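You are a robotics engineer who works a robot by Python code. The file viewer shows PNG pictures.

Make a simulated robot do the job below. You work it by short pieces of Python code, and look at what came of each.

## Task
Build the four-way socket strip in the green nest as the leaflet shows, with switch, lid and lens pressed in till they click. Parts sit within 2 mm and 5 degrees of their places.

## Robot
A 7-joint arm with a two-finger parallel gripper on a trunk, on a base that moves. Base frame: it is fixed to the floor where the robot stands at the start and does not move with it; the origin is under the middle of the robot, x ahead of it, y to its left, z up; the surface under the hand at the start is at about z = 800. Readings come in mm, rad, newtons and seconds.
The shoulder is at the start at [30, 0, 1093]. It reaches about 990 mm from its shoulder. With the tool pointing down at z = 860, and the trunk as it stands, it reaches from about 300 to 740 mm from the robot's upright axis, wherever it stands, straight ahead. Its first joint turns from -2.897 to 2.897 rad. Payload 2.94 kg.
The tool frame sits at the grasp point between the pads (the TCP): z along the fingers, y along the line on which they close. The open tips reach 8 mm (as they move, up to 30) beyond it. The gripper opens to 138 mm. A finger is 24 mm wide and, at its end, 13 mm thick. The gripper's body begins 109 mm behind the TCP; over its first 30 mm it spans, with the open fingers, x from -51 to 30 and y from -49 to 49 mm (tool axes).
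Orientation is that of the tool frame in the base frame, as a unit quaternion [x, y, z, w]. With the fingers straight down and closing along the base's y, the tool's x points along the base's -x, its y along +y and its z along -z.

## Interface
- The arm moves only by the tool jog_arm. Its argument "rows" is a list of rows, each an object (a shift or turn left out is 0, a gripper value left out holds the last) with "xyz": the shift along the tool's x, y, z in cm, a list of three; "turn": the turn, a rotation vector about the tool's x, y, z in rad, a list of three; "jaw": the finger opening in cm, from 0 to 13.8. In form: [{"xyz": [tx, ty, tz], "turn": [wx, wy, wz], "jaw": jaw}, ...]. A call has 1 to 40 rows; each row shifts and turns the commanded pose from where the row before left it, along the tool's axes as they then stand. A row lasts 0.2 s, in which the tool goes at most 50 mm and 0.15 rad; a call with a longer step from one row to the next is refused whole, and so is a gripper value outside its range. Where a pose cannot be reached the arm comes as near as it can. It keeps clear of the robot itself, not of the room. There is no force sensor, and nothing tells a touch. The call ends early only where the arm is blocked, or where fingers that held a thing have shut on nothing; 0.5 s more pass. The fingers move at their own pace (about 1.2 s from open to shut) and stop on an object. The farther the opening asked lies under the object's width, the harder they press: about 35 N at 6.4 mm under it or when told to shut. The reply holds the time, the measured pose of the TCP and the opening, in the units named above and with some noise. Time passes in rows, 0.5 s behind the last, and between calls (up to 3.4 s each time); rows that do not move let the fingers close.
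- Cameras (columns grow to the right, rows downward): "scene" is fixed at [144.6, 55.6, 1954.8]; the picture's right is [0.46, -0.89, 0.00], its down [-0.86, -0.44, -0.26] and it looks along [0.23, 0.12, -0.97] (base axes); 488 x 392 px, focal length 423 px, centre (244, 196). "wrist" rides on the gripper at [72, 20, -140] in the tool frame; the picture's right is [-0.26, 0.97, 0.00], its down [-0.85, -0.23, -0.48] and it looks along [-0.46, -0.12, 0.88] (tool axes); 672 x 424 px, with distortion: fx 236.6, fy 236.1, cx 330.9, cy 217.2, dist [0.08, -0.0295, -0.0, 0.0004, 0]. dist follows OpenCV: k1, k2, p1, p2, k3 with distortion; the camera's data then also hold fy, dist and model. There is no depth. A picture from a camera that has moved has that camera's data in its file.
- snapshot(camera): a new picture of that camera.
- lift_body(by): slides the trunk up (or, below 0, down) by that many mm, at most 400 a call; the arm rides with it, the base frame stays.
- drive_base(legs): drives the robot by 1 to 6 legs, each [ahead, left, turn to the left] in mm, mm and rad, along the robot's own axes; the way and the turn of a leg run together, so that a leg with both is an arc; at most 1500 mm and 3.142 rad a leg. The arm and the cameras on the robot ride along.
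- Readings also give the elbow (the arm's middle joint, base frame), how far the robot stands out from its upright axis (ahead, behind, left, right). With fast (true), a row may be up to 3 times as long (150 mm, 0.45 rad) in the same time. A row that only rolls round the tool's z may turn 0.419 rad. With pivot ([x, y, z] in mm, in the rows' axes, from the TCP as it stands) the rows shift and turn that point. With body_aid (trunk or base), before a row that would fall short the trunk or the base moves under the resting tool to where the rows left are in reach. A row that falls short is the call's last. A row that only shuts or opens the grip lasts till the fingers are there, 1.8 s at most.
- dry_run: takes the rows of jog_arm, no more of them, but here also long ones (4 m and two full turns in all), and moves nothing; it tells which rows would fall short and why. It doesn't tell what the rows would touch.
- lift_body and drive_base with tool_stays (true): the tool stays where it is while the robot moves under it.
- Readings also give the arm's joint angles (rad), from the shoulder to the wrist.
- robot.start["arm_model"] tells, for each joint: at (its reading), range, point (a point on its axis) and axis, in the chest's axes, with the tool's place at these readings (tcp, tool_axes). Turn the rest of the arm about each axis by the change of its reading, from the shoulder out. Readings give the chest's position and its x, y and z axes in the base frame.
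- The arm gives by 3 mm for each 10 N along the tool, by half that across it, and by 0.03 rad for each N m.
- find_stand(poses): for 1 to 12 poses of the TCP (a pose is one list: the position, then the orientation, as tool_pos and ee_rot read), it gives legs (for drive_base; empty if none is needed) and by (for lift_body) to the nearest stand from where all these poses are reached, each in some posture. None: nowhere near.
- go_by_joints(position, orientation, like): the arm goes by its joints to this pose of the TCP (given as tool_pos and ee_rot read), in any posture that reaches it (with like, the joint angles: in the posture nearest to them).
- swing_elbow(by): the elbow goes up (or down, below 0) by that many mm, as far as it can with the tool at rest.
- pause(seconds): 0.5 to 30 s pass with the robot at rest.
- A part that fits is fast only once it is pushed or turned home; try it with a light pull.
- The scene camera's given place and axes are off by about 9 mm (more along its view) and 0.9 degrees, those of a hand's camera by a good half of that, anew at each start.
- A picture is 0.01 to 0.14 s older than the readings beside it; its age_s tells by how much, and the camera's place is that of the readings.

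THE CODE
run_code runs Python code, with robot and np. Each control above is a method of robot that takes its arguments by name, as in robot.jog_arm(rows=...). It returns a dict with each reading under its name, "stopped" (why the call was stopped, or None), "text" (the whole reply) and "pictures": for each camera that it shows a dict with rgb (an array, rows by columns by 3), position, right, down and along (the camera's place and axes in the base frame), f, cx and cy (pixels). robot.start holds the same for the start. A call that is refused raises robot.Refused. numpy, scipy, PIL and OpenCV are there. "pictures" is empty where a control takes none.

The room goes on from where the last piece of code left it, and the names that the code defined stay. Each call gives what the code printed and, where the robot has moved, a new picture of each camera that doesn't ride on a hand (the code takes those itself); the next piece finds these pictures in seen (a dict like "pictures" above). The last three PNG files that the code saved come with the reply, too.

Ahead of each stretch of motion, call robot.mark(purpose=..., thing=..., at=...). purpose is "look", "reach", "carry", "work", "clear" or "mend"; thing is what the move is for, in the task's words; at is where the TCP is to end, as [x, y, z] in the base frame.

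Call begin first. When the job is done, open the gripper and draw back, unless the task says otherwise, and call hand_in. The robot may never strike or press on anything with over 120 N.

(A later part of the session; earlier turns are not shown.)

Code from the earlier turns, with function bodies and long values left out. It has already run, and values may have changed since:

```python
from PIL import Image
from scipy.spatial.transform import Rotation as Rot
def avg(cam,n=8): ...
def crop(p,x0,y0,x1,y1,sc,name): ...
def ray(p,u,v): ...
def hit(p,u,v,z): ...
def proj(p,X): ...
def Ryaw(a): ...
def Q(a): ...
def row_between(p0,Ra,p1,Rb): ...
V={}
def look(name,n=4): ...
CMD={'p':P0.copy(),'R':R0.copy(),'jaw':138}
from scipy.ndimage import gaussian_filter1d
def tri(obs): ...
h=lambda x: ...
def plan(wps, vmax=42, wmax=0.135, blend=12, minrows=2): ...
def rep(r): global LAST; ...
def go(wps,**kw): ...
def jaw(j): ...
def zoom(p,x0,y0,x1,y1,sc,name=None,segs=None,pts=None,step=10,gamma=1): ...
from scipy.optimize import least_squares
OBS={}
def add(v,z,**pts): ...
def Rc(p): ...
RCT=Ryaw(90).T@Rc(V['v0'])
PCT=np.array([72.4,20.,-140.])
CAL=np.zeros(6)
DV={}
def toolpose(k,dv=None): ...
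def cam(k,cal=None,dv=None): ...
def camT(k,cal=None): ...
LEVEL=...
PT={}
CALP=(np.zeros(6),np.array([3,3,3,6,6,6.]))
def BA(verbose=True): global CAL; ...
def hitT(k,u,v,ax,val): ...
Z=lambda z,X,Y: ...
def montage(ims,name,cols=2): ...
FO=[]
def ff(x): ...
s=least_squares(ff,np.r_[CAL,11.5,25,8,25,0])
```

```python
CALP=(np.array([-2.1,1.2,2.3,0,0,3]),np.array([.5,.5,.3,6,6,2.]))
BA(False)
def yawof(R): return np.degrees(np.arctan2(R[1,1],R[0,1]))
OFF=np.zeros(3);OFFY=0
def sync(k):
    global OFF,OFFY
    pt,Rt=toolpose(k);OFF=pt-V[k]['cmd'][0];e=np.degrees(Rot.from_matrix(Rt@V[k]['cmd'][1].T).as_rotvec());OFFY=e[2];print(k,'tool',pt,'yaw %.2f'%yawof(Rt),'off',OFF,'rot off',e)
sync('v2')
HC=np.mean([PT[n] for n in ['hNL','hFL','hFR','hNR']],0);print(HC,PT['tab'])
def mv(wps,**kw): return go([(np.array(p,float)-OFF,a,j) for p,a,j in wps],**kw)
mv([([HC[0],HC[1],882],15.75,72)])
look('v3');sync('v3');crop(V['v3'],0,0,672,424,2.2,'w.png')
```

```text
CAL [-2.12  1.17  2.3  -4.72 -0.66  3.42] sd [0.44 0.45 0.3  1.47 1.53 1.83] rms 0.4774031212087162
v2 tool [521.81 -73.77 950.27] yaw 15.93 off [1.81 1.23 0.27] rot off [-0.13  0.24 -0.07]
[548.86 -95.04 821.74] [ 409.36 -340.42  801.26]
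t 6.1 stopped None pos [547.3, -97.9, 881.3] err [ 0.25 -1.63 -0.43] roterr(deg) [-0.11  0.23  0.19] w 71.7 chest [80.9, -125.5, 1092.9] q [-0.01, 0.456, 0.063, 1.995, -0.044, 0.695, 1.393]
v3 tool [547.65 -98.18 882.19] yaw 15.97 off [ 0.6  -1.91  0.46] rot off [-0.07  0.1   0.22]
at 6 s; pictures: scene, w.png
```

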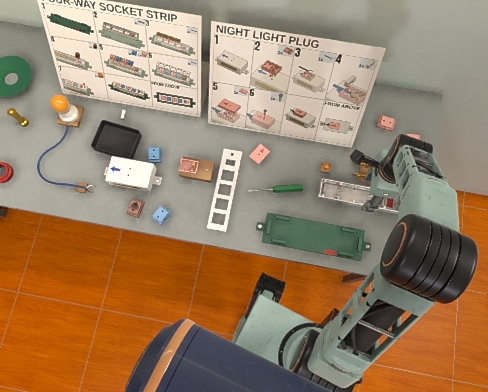

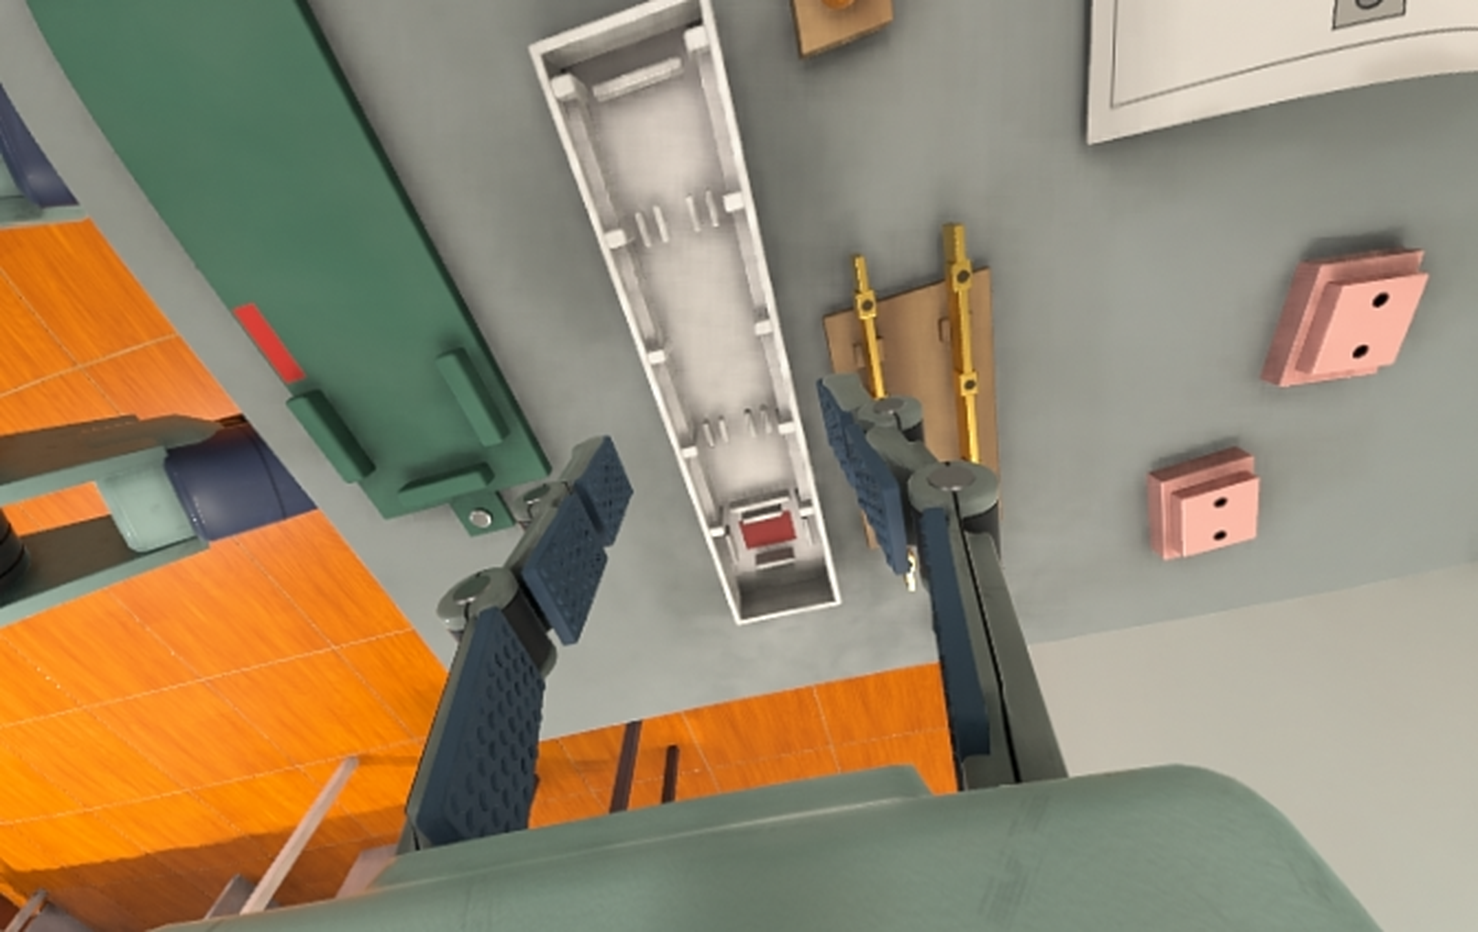

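```python
c=cam('v3');pp=proj(c,np.array(list(PT.values())))
zoom(V['v3'],230,0,460,185,6.5,'a.png',gamma=1.5,pts=pp);zoom(V['v3'],285,140,425,290,9,'b.png',gamma=1.6,pts=pp);montage([zoom(V['v3'],485,55,660,260,4.5,pts=pp),zoom(V['v3'],95,120,265,260,4.5,pts=pp)],'c.png')
```

```text
at 6 s; pictures: a.png, b.png, c.png
```

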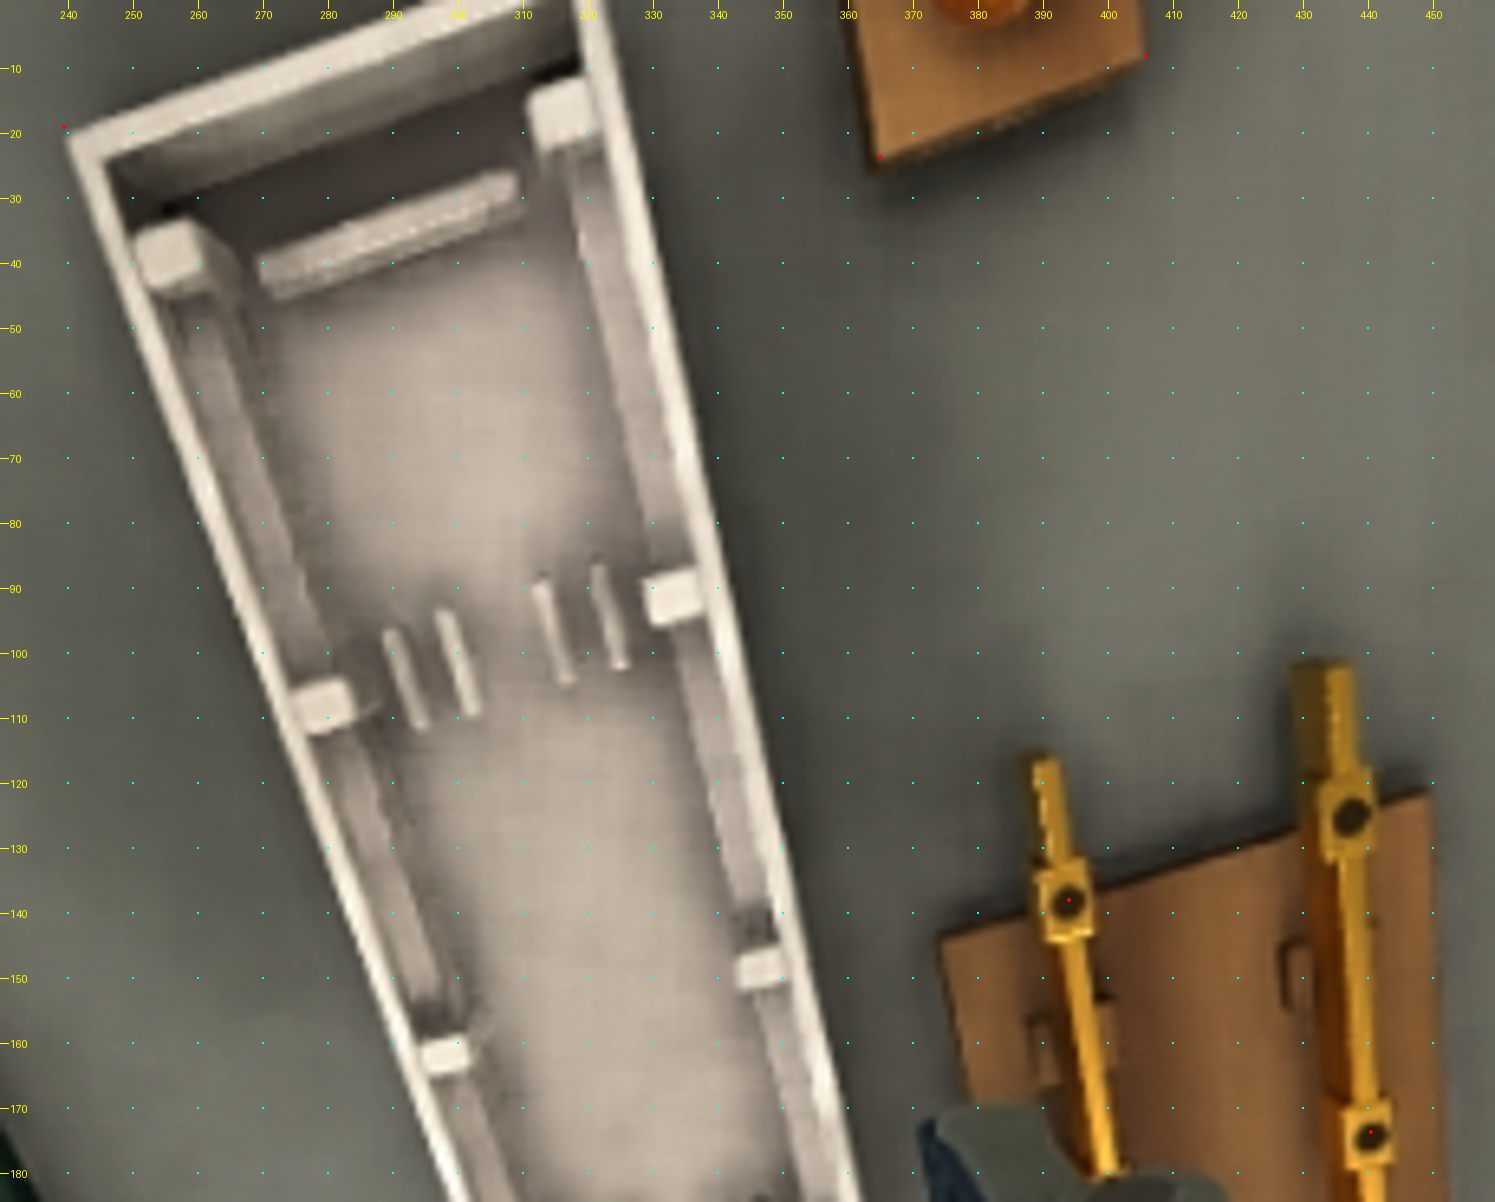

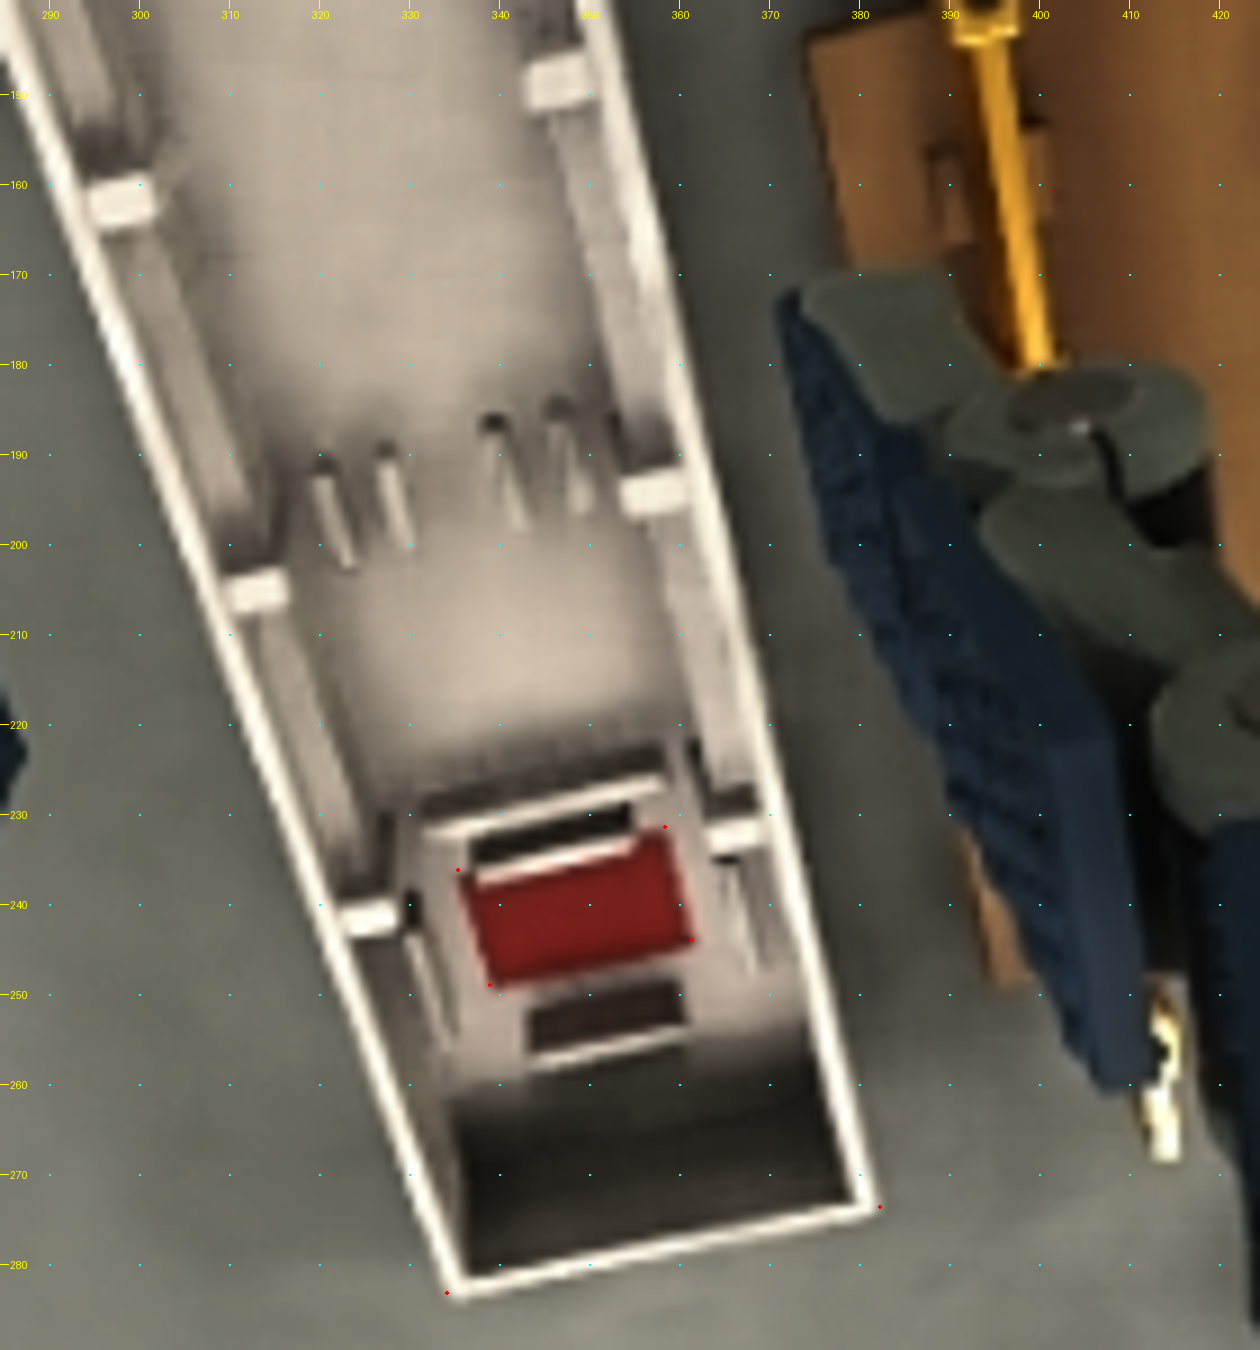

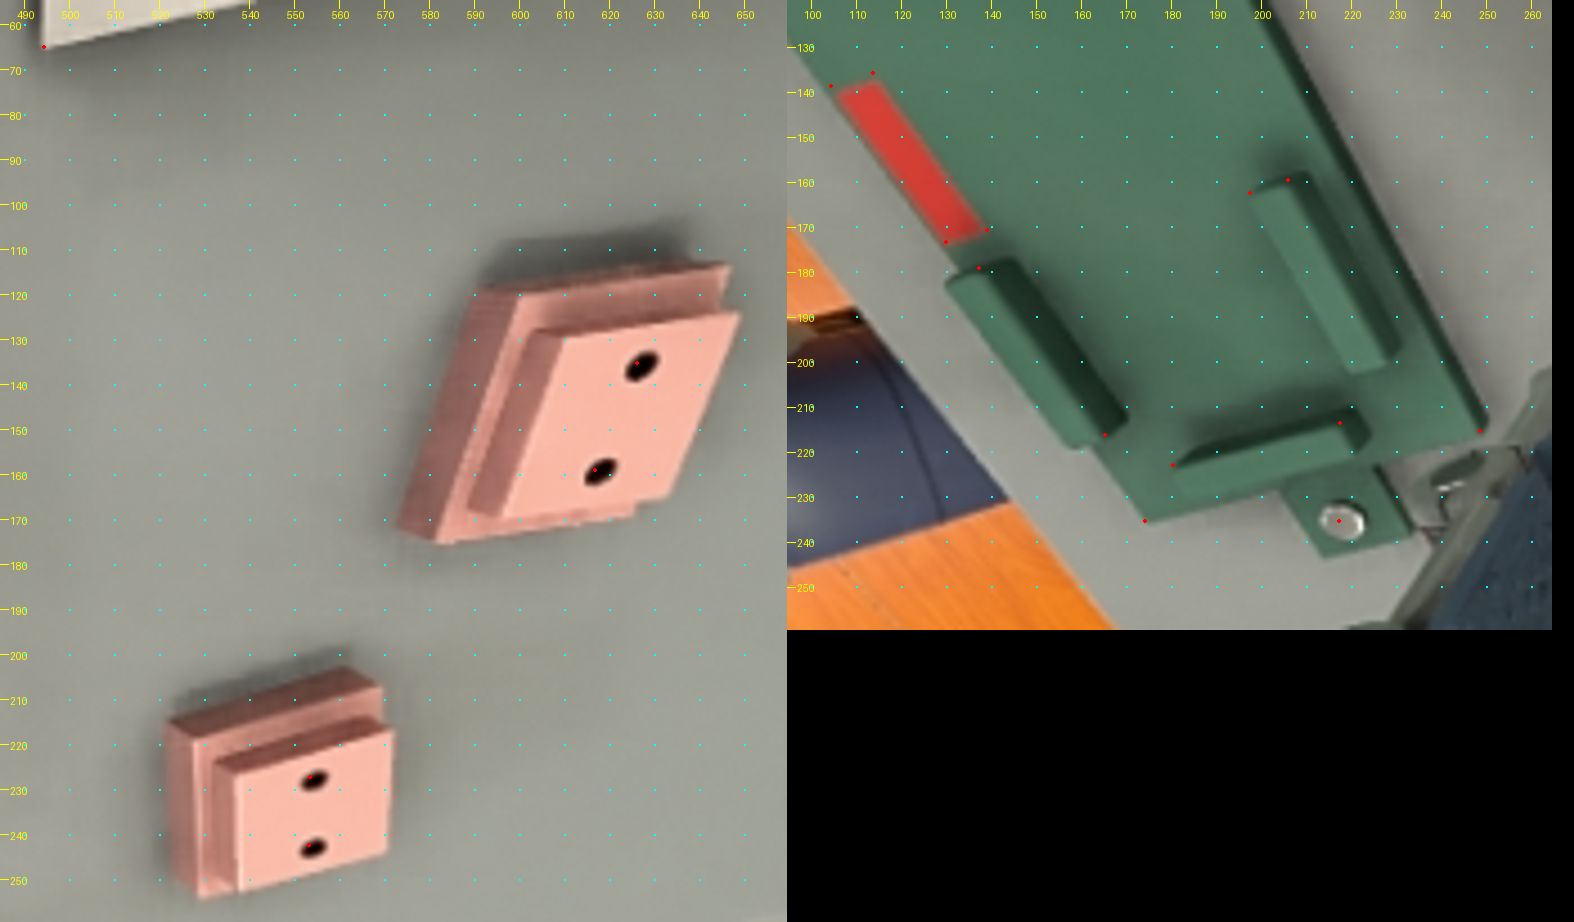

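```python
add('v3',(230,0,6.5),iN0=(168,257),iF0=(562,113),iN1=(322,706),iF1=(673,597),iN2=(445,1056),iF2=(759,968),if1=(406,679),if2=(458,662),if3=(553,633),if4=(610,618),isLn=(260,268),isLf=(516,183),s1h1=(1068,903),s2h1=(1351,818),s2h2=(1370,1137),s1L=(1046,761),s2L=(1341,666),lbNR=(877,160),hNL=(64,136))
add('v3',(285,140,9),iN3=(257,592),iF3=(653,494),iN4=(368,918),iF4=(735,834),ig1=(335,522),ig2=(396,505),ig3=(507,480),ig4=(573,468),isRn=(424,835),isRf=(662,782),ipLn=(477,879),ipLf=(636,843),ipRn=(528,1064),ipRf=(690,1029),ipFl=(729,868),ipFr=(757,972),s1R=(1167,1160),hNR=(450,1303),hFR=(880,1214),rpNL=(457,876),rpFL=(668,829),rpFR=(697,946),rpNR=(492,992))
add('v3',(485,55,4.5),p1L=(642,366),p1R=(600,472),p2L=(314,780),p2R=(313,848),leaf=(42,50))
add('v3',(95,120,4.5),rmNL=(47,92),rmFL=(90,78),rmFR=(200,232),rmNR=(160,246),wNRil=(193,272),wNRir=(317,435),wFRil=(463,195),wFRol=(502,183),eRn=(386,467),eRf=(552,425),nNR=(359,523),nFR=(694,433),bR=(555,522))
add('v2',(285,15,9),iN0=(196,619),iF0=(573,492),iN1=(308,1026),iF1=(655,923),if1=(372,990),if2=(426,966),if3=(525,945),if4=(583,933),isLn=(264,620),isLf=(515,541),s1L=(1020,1072))
add('v2',(310,140,9),iN2=(178,243),iF2=(499,156),iN3=(259,534),iF3=(562,458),iN4=(328,788),iF4=(615,722),ig1=(312,484),ig2=(357,472),ig3=(441,452),ig4=(489,439),isRn=(364,724),isRf=(556,685),ipLn=(404,757),ipLf=(534,731),ipRn=(447,911),ipRf=(570,886))
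add('v1',(235,140,8),iN0=(966,136),iF0=(1061,311),iN1=(790,245),iF1=(889,405),iN2=(619,348),iF2=(721,497),iN3=(457,441),iF3=(565,587),iN4=(302,525),iF4=(415,671),isRn=(339,529),isRf=(415,623),ipRn=(233,617),ipRf=(284,675),ipFl=(386,664),ipFr=(330,694),s1R=(314,891),s1L=(863,592),s2L=(937,695),s2R=(398,984),s2h1=(875,735),s1h4=(369,866),s2h4=(452,956))
add('v0',(180,195,8),s1R=(431,785),s1L=(909,537),s2L=(986,619),s2R=(516,859))
BA(False);sync('v3');print(DV)
def frame(c,a):
    a=np.radians(a);return np.array(c,float),np.array([[np.sin(a),np.cos(a),0],[-np.cos(a),np.sin(a),0],[0,0,1]])  # cols: t, n, z
def loc(F,X): return (np.array(X)-F[0])@F[1]
def wor(F,x): return F[0]+np.array(x,float)@F[1].T
HC=np.mean([PT[n] for n in ['hNL','hFL','hFR','hNR']],0);d=PT['hNR']+PT['hFR']-PT['hNL']-PT['hFL'];HA=np.degrees(np.arctan2(d[0],-d[1]));print(HC,HA)
FH=frame([HC[0],HC[1],800],HA)
for n in sorted(PT):
    if n[0] in 'hist' or n[:2]=='rp':print(n,loc(FH,PT[n]))
NC=(PT['bL']+PT['bR'])/2;d=PT['bR']-PT['bL'];NA=np.degrees(np.arctan2(d[0],-d[1]));FN=frame([NC[0],NC[1],800],NA);print(NC,NA)
for n in sorted(PT):
    if n[0] in 'ewn' or n[:2]=='rm':print(n,loc(FN,PT[n]))
```

```text
CAL [-2.12  1.23  2.3  -3.6  -0.42  3.51] sd [0.42 0.43 0.3  1.29 1.28 1.79] rms 0.49137909516403355
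v3 tool [547.69 -97.96 882.03] yaw 15.93 off [ 0.64 -1.68  0.31] rot off [-0.03  0.16  0.18]
{'v0': array([-0.09, -0.21, -0.03, -0.41,  0.04, -0.04]), 'v1': array([ 0.08,  0.24,  0.14,  0.8 , -0.56, -0.24]), 'v2': array([-0.03, -0.25,  0.05, -0.19, -0.6 ,  0.82]), 'v3': array([ 0.04,  0.22, -0.16,  0.62,  1.03, -0.72])}
[548.71 -95.42 822.01] 15.74877413515541
hFL [-117.97   26.87   21.99]
hFR [117.79  26.87  22.03]
hNL [-117.75  -26.87   22.01]
hNR [117.92 -26.87  22.01]
iF0 [-107.     20.68   21.87]
iF1 [-65.    20.65  20.79]
iF2 [-22.78  20.62  20.17]
iF3 [18.86 20.68 21.58]
iF4 [60.76 20.69 21.49]
iN0 [-106.92  -21.2    20.57]
iN1 [-65.09 -21.08  22.1 ]
iN2 [-23.3  -20.89  22.6 ]
iN3 [ 18.9  -21.02  21.36]
iN4 [ 61.7  -21.51  19.7 ]
if1 [-64.9  -13.51   5.13]
if2 [-65.1   -6.84   2.17]
if3 [-64.99   5.77   6.96]
if4 [-64.69  12.89   8.63]
ig1 [ 18.75 -13.01   8.72]
ig2 [20.01 -6.56  5.33]
ig3 [21.55  5.64  2.31]
ig4 [23.94 12.81 -2.7 ]
ipFl [70.03 19.13 13.55]
ipFr [87.02 19.45 11.29]
ipLf [64.65  9.55 12.49]
ipLn [ 67.4  -10.02   7.64]
ipRf [93.73  9.86 10.76]
ipRn [91.79 -9.74 13.44]
isLf [-104.97   14.41   11.61]
isLn [-105.27  -14.14   11.88]
isRf [58.11 14.13 11.65]
isRn [ 58.85 -14.21   9.62]
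rpFL [71.69 13.08  0.45]
rpFR [87.13 12.98  3.34]
rpNL [ 69.85 -12.71   2.9 ]
rpNR [ 86.21 -12.74   4.75]
s1L [-36.41  59.63  16.27]
s1R [123.11  61.66  16.47]
s1h1 [-18.63  60.45  13.96]
s2L [-36.45  94.78  13.13]
s2R [122.19  95.6   16.62]
s2h1 [-20.36  93.06  19.06]
s2h2 [22.56 95.05 15.39]
s2h3 [64.44 95.69 15.4 ]
tab [ 198.35 -200.81    1.59]
[388.7  -23.07 805.22] 16.719086344305083
eLf [-119.07   19.48   16.13]
eLn [-118.73  -18.11   16.11]
eRf [119.47  19.41  16.15]
eRn [119.01 -18.8   16.15]
nFL [-134.45   41.2     6.59]
nFR [133.48  41.78   6.59]
nNR [133.75 -41.03   6.59]
rmFL [ 34.57 -30.32   6.59]
rmFR [ 65.08 -30.31   6.64]
rmNL [ 34.55 -39.25   6.59]
rmNR [ 65.33 -39.36   6.65]
wFLil [-108.54   28.65   16.12]
wFLir [-70.46  28.45  16.16]
wFLor [-70.55  36.18  16.11]
wFRil [70.91 28.25 16.08]
wFRol [70.74 36.36 16.11]
wNLir [-70.58 -28.22  16.13]
wNRil [ 70.55 -28.44  16.18]
wNRir [108.46 -27.85  16.14]
at 6 s; pictures: none, as the robot has not moved
```

```python
AM=robot.start['arm_model']
def FK(r):
    R=np.eye(3);t=np.zeros(3)
    for q,q0,pt,ax in zip(r['joint angles'],AM['at'],AM['point'],AM['axis']):
        ax=np.array(ax)/np.linalg.norm(ax);Ri=Rot.from_rotvec(ax*(q-q0)).as_matrix();ti=np.array(pt)-Ri@pt
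        t=R@ti+t;R=R@Ri
    C=np.array(r['chest axes']).T
    return np.array(r['chest position'])+C@(R@AM['tcp']+t),C@R@np.array(AM['tool_axes']).T
for k in V: print(k,FK(V[k]['last'])[0],toolpose(k)[0],V[k]['cmd'][0])
OFF=np.array([0.8,-0.5,0.3])
mv([([HC[0],HC[1],837],15.75,None)],vmax=25)
look('v4');sync('v4')
c=cam('v4');pp=proj(c,np.array(list(PT.values())))
zoom(V['v4'],150,0,520,330,4,'a.png',pts=pp,step=20)
```

```text
v0 [ 386.27   92.49 1065.97] [ 385.81   92.19 1065.47] [ 386.1   91.9 1065.3]
v1 [ 466.91  -33.59 1065.85] [ 466.3   -33.31 1065.5 ] [ 467.4  -34.4 1065.5]
v2 [521.18 -73.91 950.26] [521.81 -74.02 950.45] [520. -75. 950.]
v3 [547.64 -98.86 881.27] [547.69 -97.96 882.03] [547.05 -96.27 881.73]
t 7.4 stopped None pos [548.8, -95.8, 835.5] err [ 0.89 -0.88 -1.2 ] roterr(deg) [-0.02  0.16 -0.48] w 71.7 chest [80.9, -125.6, 1092.9] q [-0.028, 0.553, 0.049, 2.007, -0.047, 0.585, 1.408]
v4 tool [548.31 -96.3  835.79] yaw 15.54 off [ 0.4  -1.39 -0.91] rot off [ 0.    0.09 -0.21]
at 7 s; pictures: scene, a.png
```

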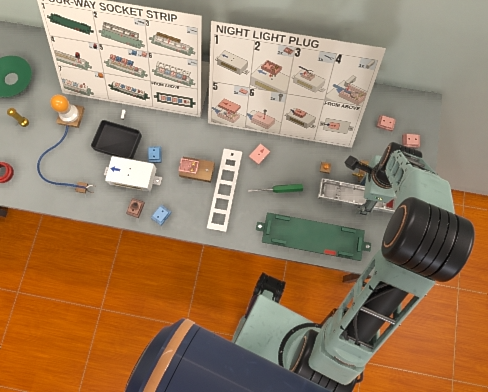

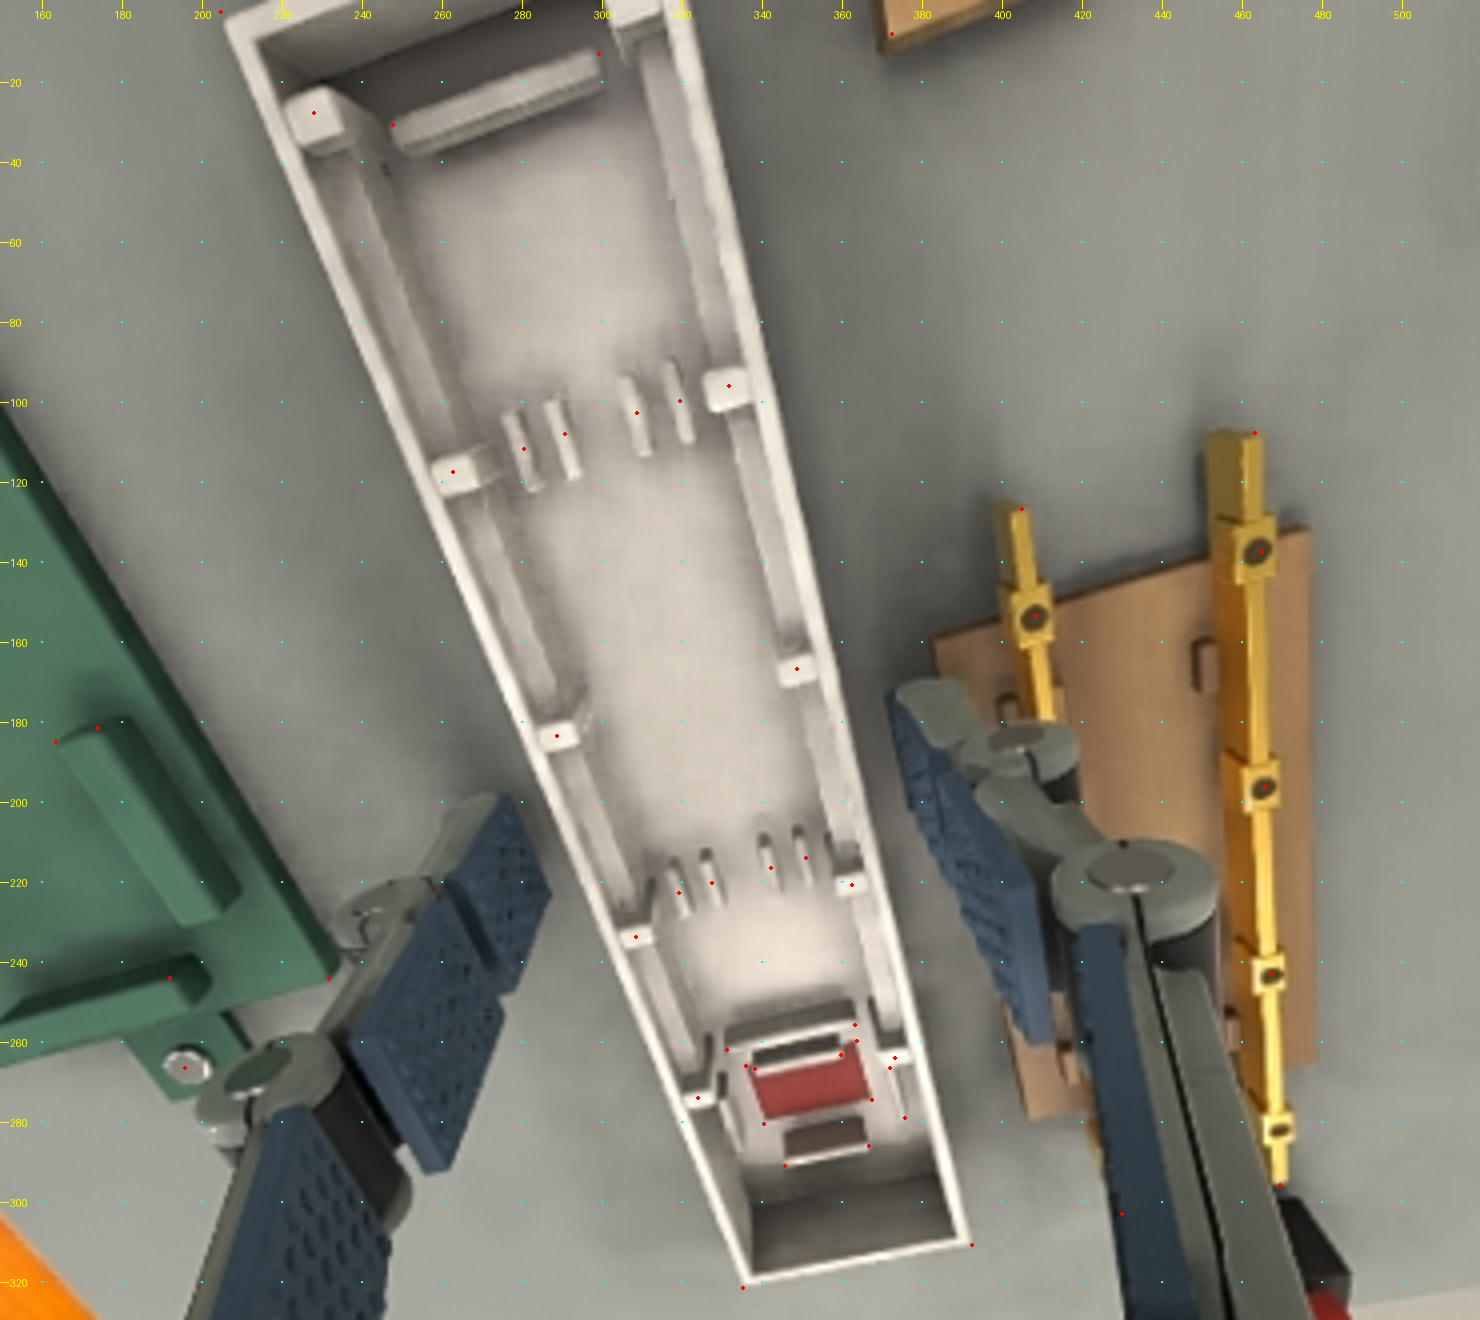

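```python
add('v4',(150,0,4),iN0=(313,119),iN1=(455,474),iF1=(727,388),iN2=(558,737),iF2=(797,670),iN3=(636,937),iF3=(851,884),iN4=(698,1098),iF4=(894,1057),s1h1=(1033,618),s2h1=(1257,552),s2h2=(1264,788),s2h3=(1271,975),s2h4=(1279,1130),s2L=(1251,433),s1L=(1017,509),s2R=(1281,1184),bR=(187,1066),if1=(521,453),if2=(564,440),if3=(637,416),if4=(680,403),ig1=(679,893),ig2=(713,884),ig3=(771,868),ig4=(805,860),isLn=(393,129),isLf=(598,58),isRn=(729,1049),isRf=(856,1021),ipLn=(755,1069),ipLf=(840,1051),ipRn=(786,1162),ipRf=(866,1146),lbNR=(893,38),eRf=(171,980),nFR=(330,979),wFRil=(57,744),wFRol=(99,730))
BA(False);sync('v4')
for n in sorted(PT):
    if n[0] in 'is':print(n,loc(FH,PT[n]),end='; ')
jaw(44)
look('v5');sync('v5')
c=cam('v5');pp=proj(c,np.array(list(PT.values())))
zoom(V['v5'],150,0,520,330,4,'a.png',pts=pp,step=20)
```

```text
CAL [-2.08  1.32  2.3  -3.41 -0.18  3.58] sd [0.41 0.42 0.3  1.24 1.21 1.78] rms 0.5262913559474209
v4 tool [548.37 -96.07 836.08] yaw 15.48 off [ 0.46 -1.15 -0.62] rot off [-0.02  0.08 -0.27]
iF0 [-107.01   20.68   21.51]; iF1 [-65.04  20.61  20.64]; iF2 [-22.65  20.67  19.64]; iF3 [19.21 20.77 20.5 ]; iF4 [60.93 20.67 21.01]; iN0 [-106.85  -21.32   20.46]; iN1 [-65.05 -21.08  21.2 ]; iN2 [-23.11 -20.89  21.94]; iN3 [ 19.02 -21.04  21.  ]; iN4 [ 61.85 -21.49  19.39]; if1 [-64.85 -13.44   6.91]; if2 [-64.83  -6.83   3.31]; if3 [-64.85   5.76   5.91]; if4 [-64.7   12.93   8.14]; ig1 [ 19.06 -13.07   7.86]; ig2 [19.88 -6.36  5.82]; ig3 [21.62  5.67  2.04]; ig4 [22.72 12.81  0.13]; ipFl [70.21 19.16 13.08]; ipFr [87.23 19.48 10.81]; ipLf [67.3   9.45  7.95]; ipLn [ 67.22 -10.     7.76]; ipRf [93.56  9.63 10.74]; ipRn [92.92 -9.66 11.45]; isLf [-104.97   14.43   11.34]; isLn [-105.24  -14.13   11.92]; isRf [59.15 14.4   9.44]; isRn [ 59.31 -14.07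   8.79]; s1L [-36.48  59.52  15.8 ]; s1R [123.35  61.75  15.97]; s1h1 [-18.58  60.37  13.83]; s2L [-36.52  94.9   12.47]; s2R [122.61  96.07  16.17]; s2h1 [-19.87  93.77  16.8 ]; s2h2 [22.04 94.62 16.48]; s2h3 [63.99 95.38 16.18]; s2h4 [104.91  95.54  17.25]; t 8.1 stopped None pos [548.9, -95.9, 835.6] err [ 0.99 -0.98 -1.1 ] roterr(deg) [-0.02  0.16 -0.48] w 53.8 chest [80.9, -125.6, 1092.9] q [-0.028, 0.553, 0.049, 2.007, -0.047, 0.585, 1.408]
v5 tool [548.36 -96.4  835.79] yaw 15.53 off [ 0.45 -1.49 -0.91] rot off [ 0.    0.07 -0.22]
at 8 s; pictures: scene, a.png
```

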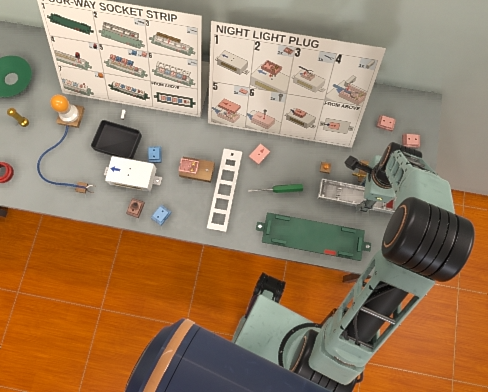

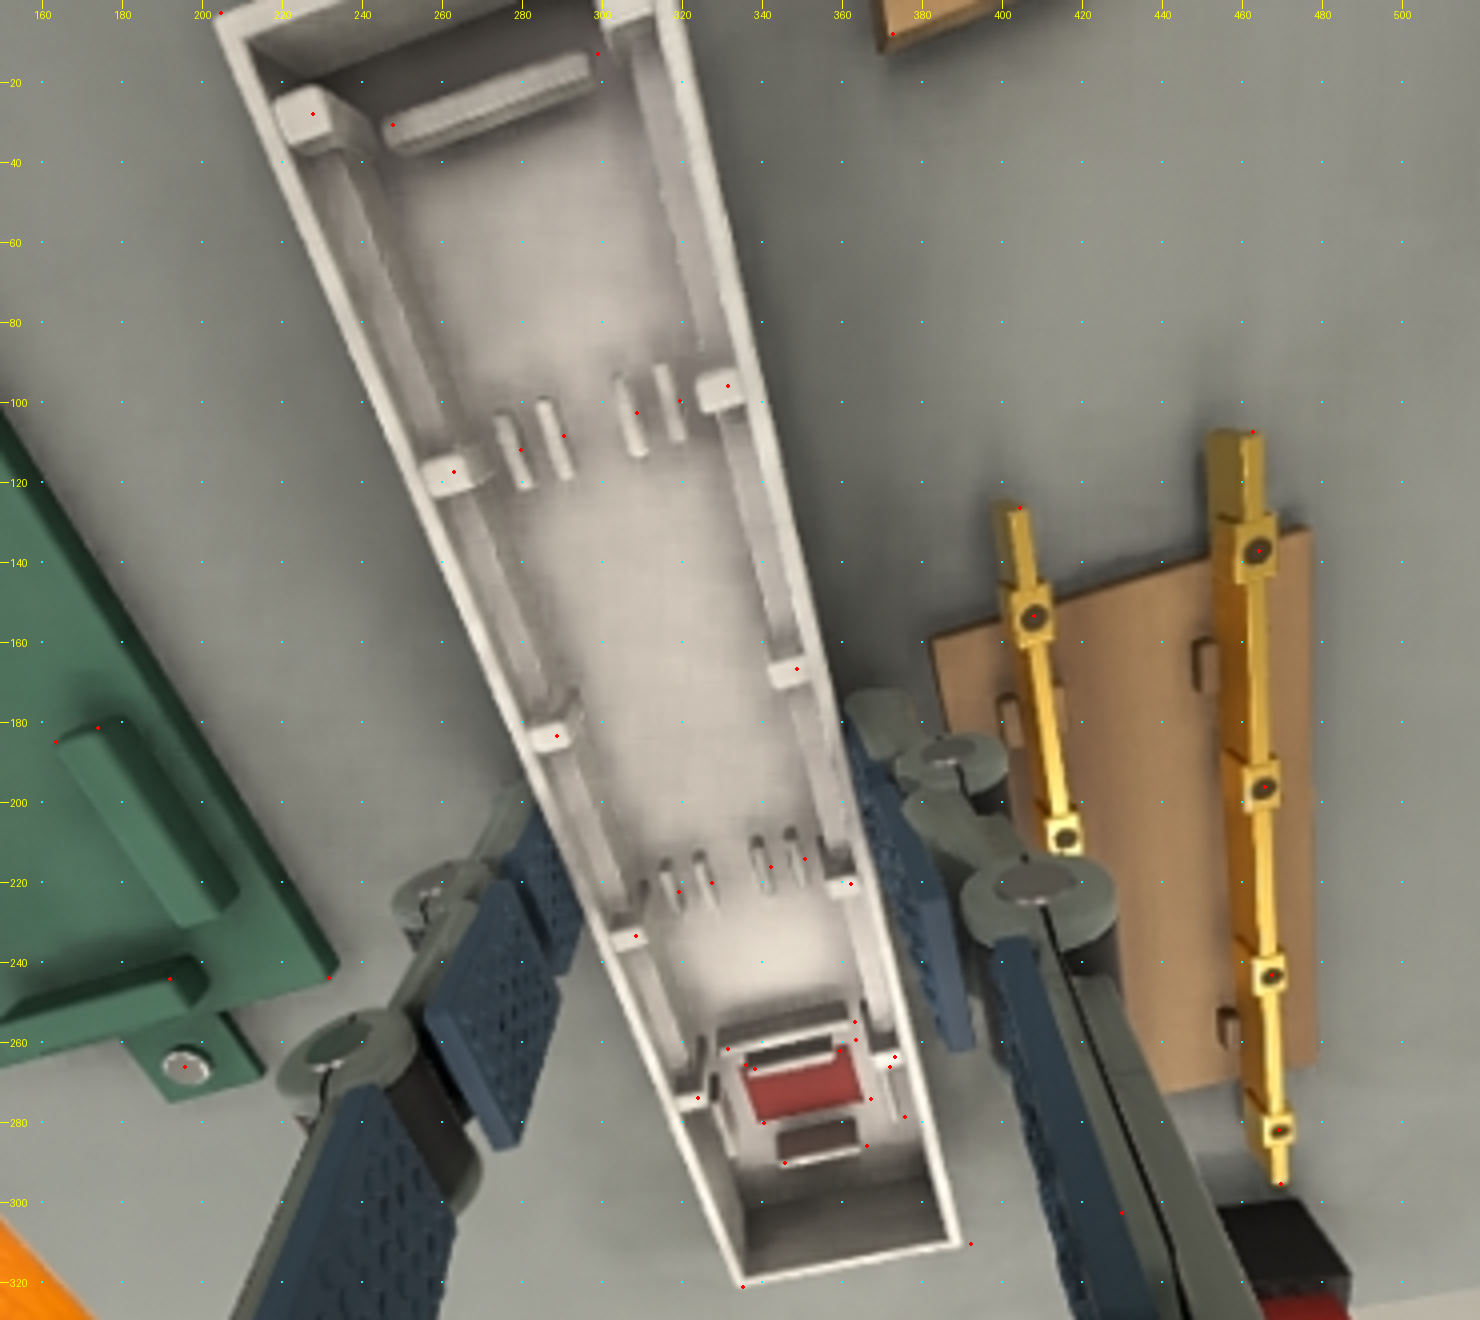

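```python
CALP=(np.array([-2.1,2.4,2.3,0,0,3]),np.array([.5,.15,.3,6,6,2.]))
add('v5',(150,0,4),s1h1=(1033,618),s2h1=(1257,552),s2h2=(1264,788),s2h3=(1271,975),s2h4=(1279,1130),s2L=(1251,433),s1L=(1017,509),s2R=(1281,1184),bR=(187,1066),lbNR=(893,38),eRf=(171,980),nFR=(330,979),wFRil=(57,744),wFRol=(99,730),s1h2=(1066,839))
add('v1',(235,140,8),s1h2=(651,711),s1h3=(507,790))
LEVEL+= [['s1h1','s1h2','s1h3','s1h4','s2h1','s2h2','s2h3','s2h4','s1L','s2L','s1R','s2R'],['iN%d'%i for i in range(5)]+['iF%d'%i for i in range(5)],['if%d'%i for i in range(1,5)]+['ig%d'%i for i in range(1,5)],['isLn','isLf','isRn','isRf']]
BA(False);sync('v5')
HC=np.mean([PT[n] for n in ['hNL','hFL','hFR','hNR']],0);FH=frame([HC[0],HC[1],800],HA)
for n in sorted(PT):
    if n[0] in 'his':print(n,loc(FH,PT[n]),end='; ')
NC=np.mean([PT[n] for n in ['eLf','eLn','eRf','eRn']],0);d=PT['bR']-PT['bL'];NA=np.degrees(np.arctan2(d[0],-d[1]));FN=frame([NC[0],NC[1],800],NA)
dn=np.mean([loc(FN,PT[n])[1] for n in ['wFLir','wFRil','wNLir','wNRil']]);NC=wor(FN,[0,dn,0]);FN=frame(NC,NA);print('\nnest',NC,NA)
print('tool in housing',loc(FH,toolpose('v5')[0]))
OFF=np.array([0.3,-0.3,-0.3])
robot.mark(purpose='carry',thing='socket strip housing',at=[float(NC[0]),float(NC[1]),841])
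p=CMD['p']+OFF
mv([([p[0],p[1],872],None,None),([NC[0],NC[1],874],NA,None),([NC[0],NC[1],857],NA,None)],vmax=35,blend=9)
look('v6');sync('v6')
c=cam('v6');pp=proj(c,np.array([PT[n] for n in PT if n[0] not in 'hi' and n[:2]!='rp']))
zoom(V['v6'],150,0,520,345,4,'a.png',pts=pp,step=20)
```

```text
CAL [-1.96  2.37  2.3  -2.37 -0.99  4.24] sd [0.41 0.15 0.3  1.14 1.16 1.83] rms 0.5492686203278129
v5 tool [548.33 -96.15 835.81] yaw 15.51 off [ 0.42 -1.23 -0.89] rot off [ 0.    0.07 -0.24]
hFL [-118.46   27.     20.96]; hFR [118.29  26.95  21.01]; hNL [-118.25  -26.93   20.98]; hNR [118.42 -27.01  20.99]; iF0 [-107.56   20.83   20.08]; iF1 [-65.36  20.72  20.06]; iF2 [-23.14  20.72  20.05]; iF3 [19.06 20.83 20.06]; iF4 [61.24 20.73 20.07]; iN0 [-107.24  -21.24   20.05]; iN1 [-65.36 -21.17  20.08]; iN2 [-23.   -21.15  20.09]; iN3 [ 19.1  -21.16  20.08]; iN4 [ 61.09 -21.38  20.03]; if1 [-65.11 -13.71   4.5 ]; if2 [-65.19  -6.57   4.49]; if3 [-65.13   5.78   4.5 ]; if4 [-64.89  12.92   4.5 ]; ig1 [ 20.26 -13.55   4.51]; ig2 [20.14 -6.47  4.5 ]; ig3 [20.12  5.87  4.48]; ig4 [20.33 12.97  4.48]; ipFl [70.29 19.18 12.51]; ipFr [87.36 19.5  10.25]; ipLf [67.26  9.46  7.53]; ipLn [ 67.19 -10.04   7.33]; ipRf [93.67  9.61 10.23]; ipRn [93.02 -9.73 10.96]; isLf [-105.61   14.51    9.39]; isLn [-106.01  -14.41    9.4 ]; isRf [58.87 14.41  9.37]; isRn [ 58.62 -14.     9.35]; s1L [-36.77  59.6   15.3 ]; s1R [123.74  61.91  15.3 ]; s1h1 [-19.35  60.03  15.29]; s1h2 [23.01 60.98 15.31]; s2L [-37.46  93.61  15.27]; s2R [123.21  96.47  15.3 ]; s2h1 [-19.78  94.39  15.31]; s2h2 [22.29 95.13 15.31]; s2h3 [64.28 95.76 15.3 ]; s2h4 [106.53  96.44  15.32]; 
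nest [388.98 -23.09 800.  ] 16.678120023792697
tool in housing [ 0.24 -1.24 35.81]
t 10.2 stopped None pos [388.3, -21.5, 857.0] err [-0.38  1.29 -0.3 ] roterr(deg) [-0.09  0.07 -0.42] w 53.8 chest [81.1, -125.5, 1092.9] q [-0.279, 0.244, 0.084, 2.471, -0.054, 0.426, 1.693]
v6 tool [387.93 -22.78 857.9 ] yaw 16.46 off [-0.75  0.01  0.6 ] rot off [-0.16  0.04 -0.22]
at 10 s; pictures: scene, a.png
```

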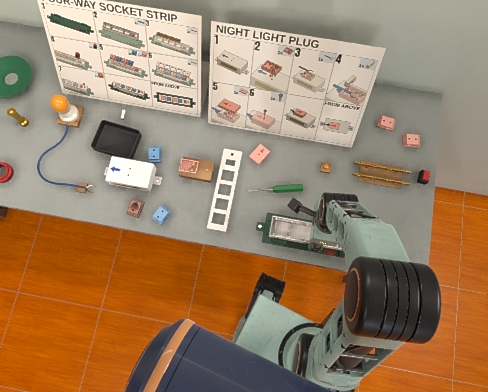

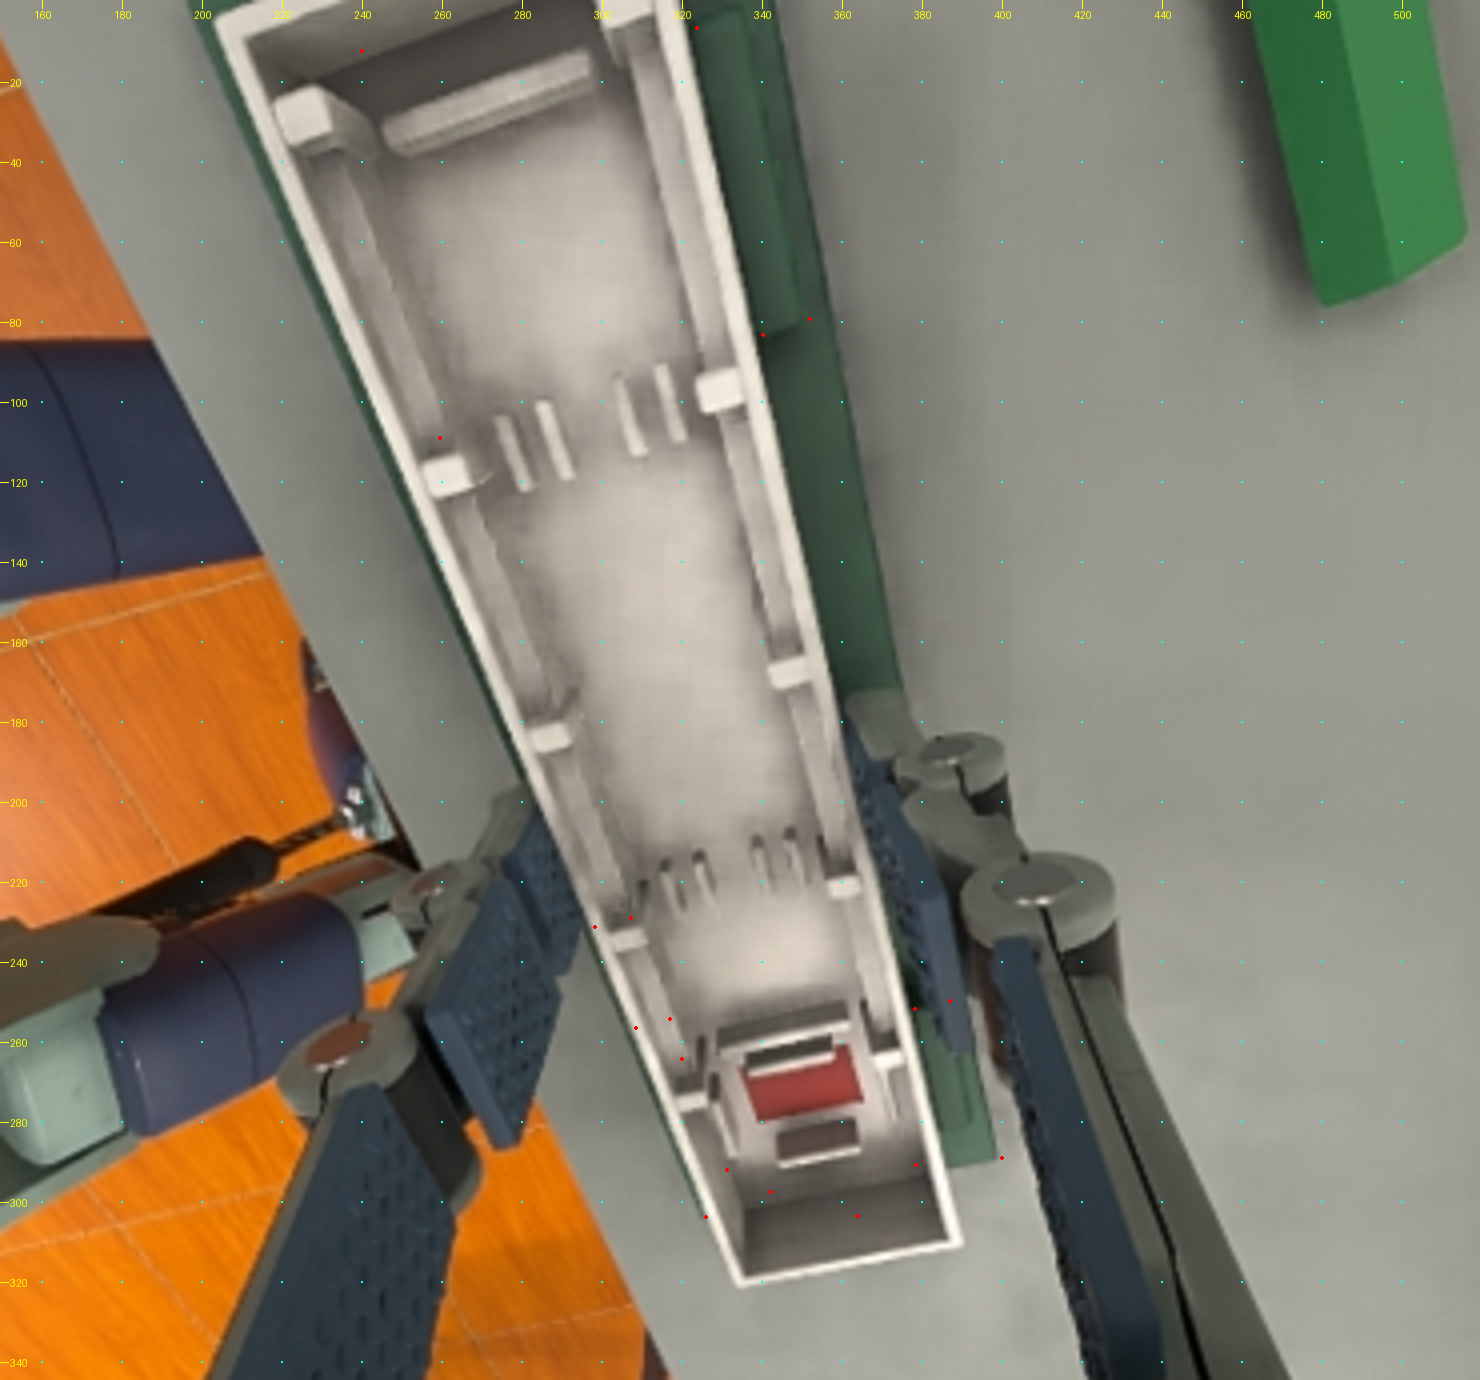

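```python
from scipy.ndimage import map_coordinates
GRAY=np.array([.3,.59,.11])
def edge(c,A,B,inside,pol=1,ch=GRAY,r=3,n=12,kind='edge',minc=2.5):
    # pol=+1: inside brighter. returns measured px, normals, fractions
    img=c['rgb'].astype(float)@ch;fr=np.linspace(0,1,n);X=np.array(A)+np.outer(fr,np.array(B)-A)
    uv=proj(c,X);tg=proj(c,X+(np.array(B)-A)*1e-3)-uv;tg/=np.linalg.norm(tg,axis=1)[:,None]+1e-12
    nr=np.stack([-tg[:,1],tg[:,0]],1);nr*=np.sign(np.sum(nr*(proj(c,X+np.array(inside)*.1)-uv),1))[:,None]
    s=np.arange(-r-1,r+1.01,.1);out=[]
    for i in range(n):
        if not(3<uv[i,0]<img.shape[1]-4 and 3<uv[i,1]<img.shape[0]-4):continue
        G=uv[i]+s[:,None,None]*nr[i]+np.array([-1.5,-.75,0,.75,1.5])[None,:,None]*tg[i]
        pr=map_coordinates(img,[G[...,1],G[...,0]],order=1,mode='nearest').mean(1)
        g=pol*(gaussian_filter1d(pr,5,order=1)*10 if kind=='edge' else -gaussian_filter1d(pr,9,order=2)*100)
        k=10+np.argmax(g[10:-10])
        if k in(10,len(s)-11) or g[k]<minc:continue
        out.append((uv[i]+s[k]*nr[i],nr[i],fr[i],g[k]))
    return out
def meas(c,F,a,b,ins,pol=1,show=None,**kw):
    # measure a level edge given in frame F; returns local points
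    e=edge(c,wor(F,a),wor(F,b),F[1]@np.array(ins,float),pol,**kw)
    L=np.array([loc(F,hit(c,*q[0],wor(F,a)[2])) for q in e])
    ax=int(np.argmax(np.abs(ins)))
    if len(L)==0:
        if show:print(show,'none')
        return np.nan
    if show: print(show,'%.2f sd %.2f n %d at %.0f'%(np.median(L[:,ax]),L[:,ax].std(),len(L),L[:,1-ax].mean()))
    return np.median(L[:,ax])
print([ (n,round(PT[n][2],2)) for n in ['nFR','eRn','tab','hNL','p1L','lbNL']])
c=cam('v6');zt=PT['hNL'][2]-800+toolpose('v6')[0][2]-toolpose('v5')[0][2];zf=PT['nFR'][2]-800;zw=PT['eRn'][2]-800
for t0,t1 in [(-105,-75),(-60,-30),(80,112)]:
    a=meas(c,FN,[t0,-27,zt],[t1,-27,zt],[0,1,0],show='h near');b=meas(c,FN,[t0,25.5,zt],[t1,25.5,zt],[0,-1,0],show='h far');print('   mid',(a+b)/2,'w',b-a)
for t0,t1 in [(-115,-75),(-60,-30),(95,128)]:
    a=meas(c,FN,[t0,-42,zf],[t1,-42,zf],[0,1,0],-1,show='n near');b=meas(c,FN,[t0,40.5,zf],[t1,40.5,zf],[0,-1,0],-1,show='n far');print('   mid',(a+b)/2,'w',b-a)
meas(c,FN,[117,-20,zt],[117,20,zt],[-1,0,0],show='h R');meas(c,FN,[-117,-25,zt],[-117,-17,zt],[1,0,0],show='h L');meas(c,FN,[-115,-23,zt],[-115,-12,zt],[-1,0,0],show='h L in');meas(c,FN,[115,-20,zt],[115,20,zt],[1,0,0],show='h R in')
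meas(c,FN,[133.5,30,zf],[133.5,38,zf],[-1,0,0],-1,show='n R');meas(c,FN,[-70.5,29,zw],[-70.5,34,zw],[-1,0,0],1,show='w FL r');meas(c,FN,[-108.5,29,zw],[-108.5,34,zw],[1,0,0],1,show='w FL l',minc=1);meas(c,FN,[70.5,29,zw],[70.5,31,zw],[1,0,0],1,show='w FR l')
```

```text
[('nFR', np.float64(805.69)), ('eRn', np.float64(815.37)), ('tab', np.float64(800.84)), ('hNL', np.float64(820.98)), ('p1L', np.float64(814.99)), ('lbNL', np.float64(806.77))]
h near -27.94 sd 0.05 n 12 at -90
h far 26.14 sd 0.06 n 12 at -90
   mid -0.9045309909325567 w 54.079427964653746
h near -28.06 sd 0.07 n 12 at -45
h far 26.10 sd 0.06 n 12 at -45
   mid -0.9770184892260527 w 54.15896216834621
h near -28.35 sd 0.05 n 12 at 96
h far 25.67 sd 0.09 n 12 at 96
   mid -1.3373289346524597 w 54.01712067970081
n near -42.61 sd 0.04 n 12 at -95
n far 41.02 sd 0.05 n 10 at -91
   mid -0.795619010450352 w 83.63445176043217
n near -42.50 sd 0.04 n 12 at -45
n far 41.06 sd 0.07 n 12 at -45
   mid -0.7225402124717988 w 83.56405697998571
n near -43.00 sd 0.06 n 10 at 109
n far 41.26 sd 0.10 n 12 at 111
   mid -0.8706457102320613 w 84.26120022613956
h R 118.21 sd 0.10 n 12 at -0
h L none
h L in -114.79 sd 0.34 n 3 at -17
h R in 115.40 sd 0.08 n 12 at -0
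n R 134.24 sd 0.07 n 12 at 34
w FL r -70.92 sd 0.09 n 12 at 31
w FL l -109.19 sd 0.11 n 12 at 31
w FR l 71.49 sd 0.31 n 12 at 30
at 10 s; pictures: none, as the robot has not moved
```

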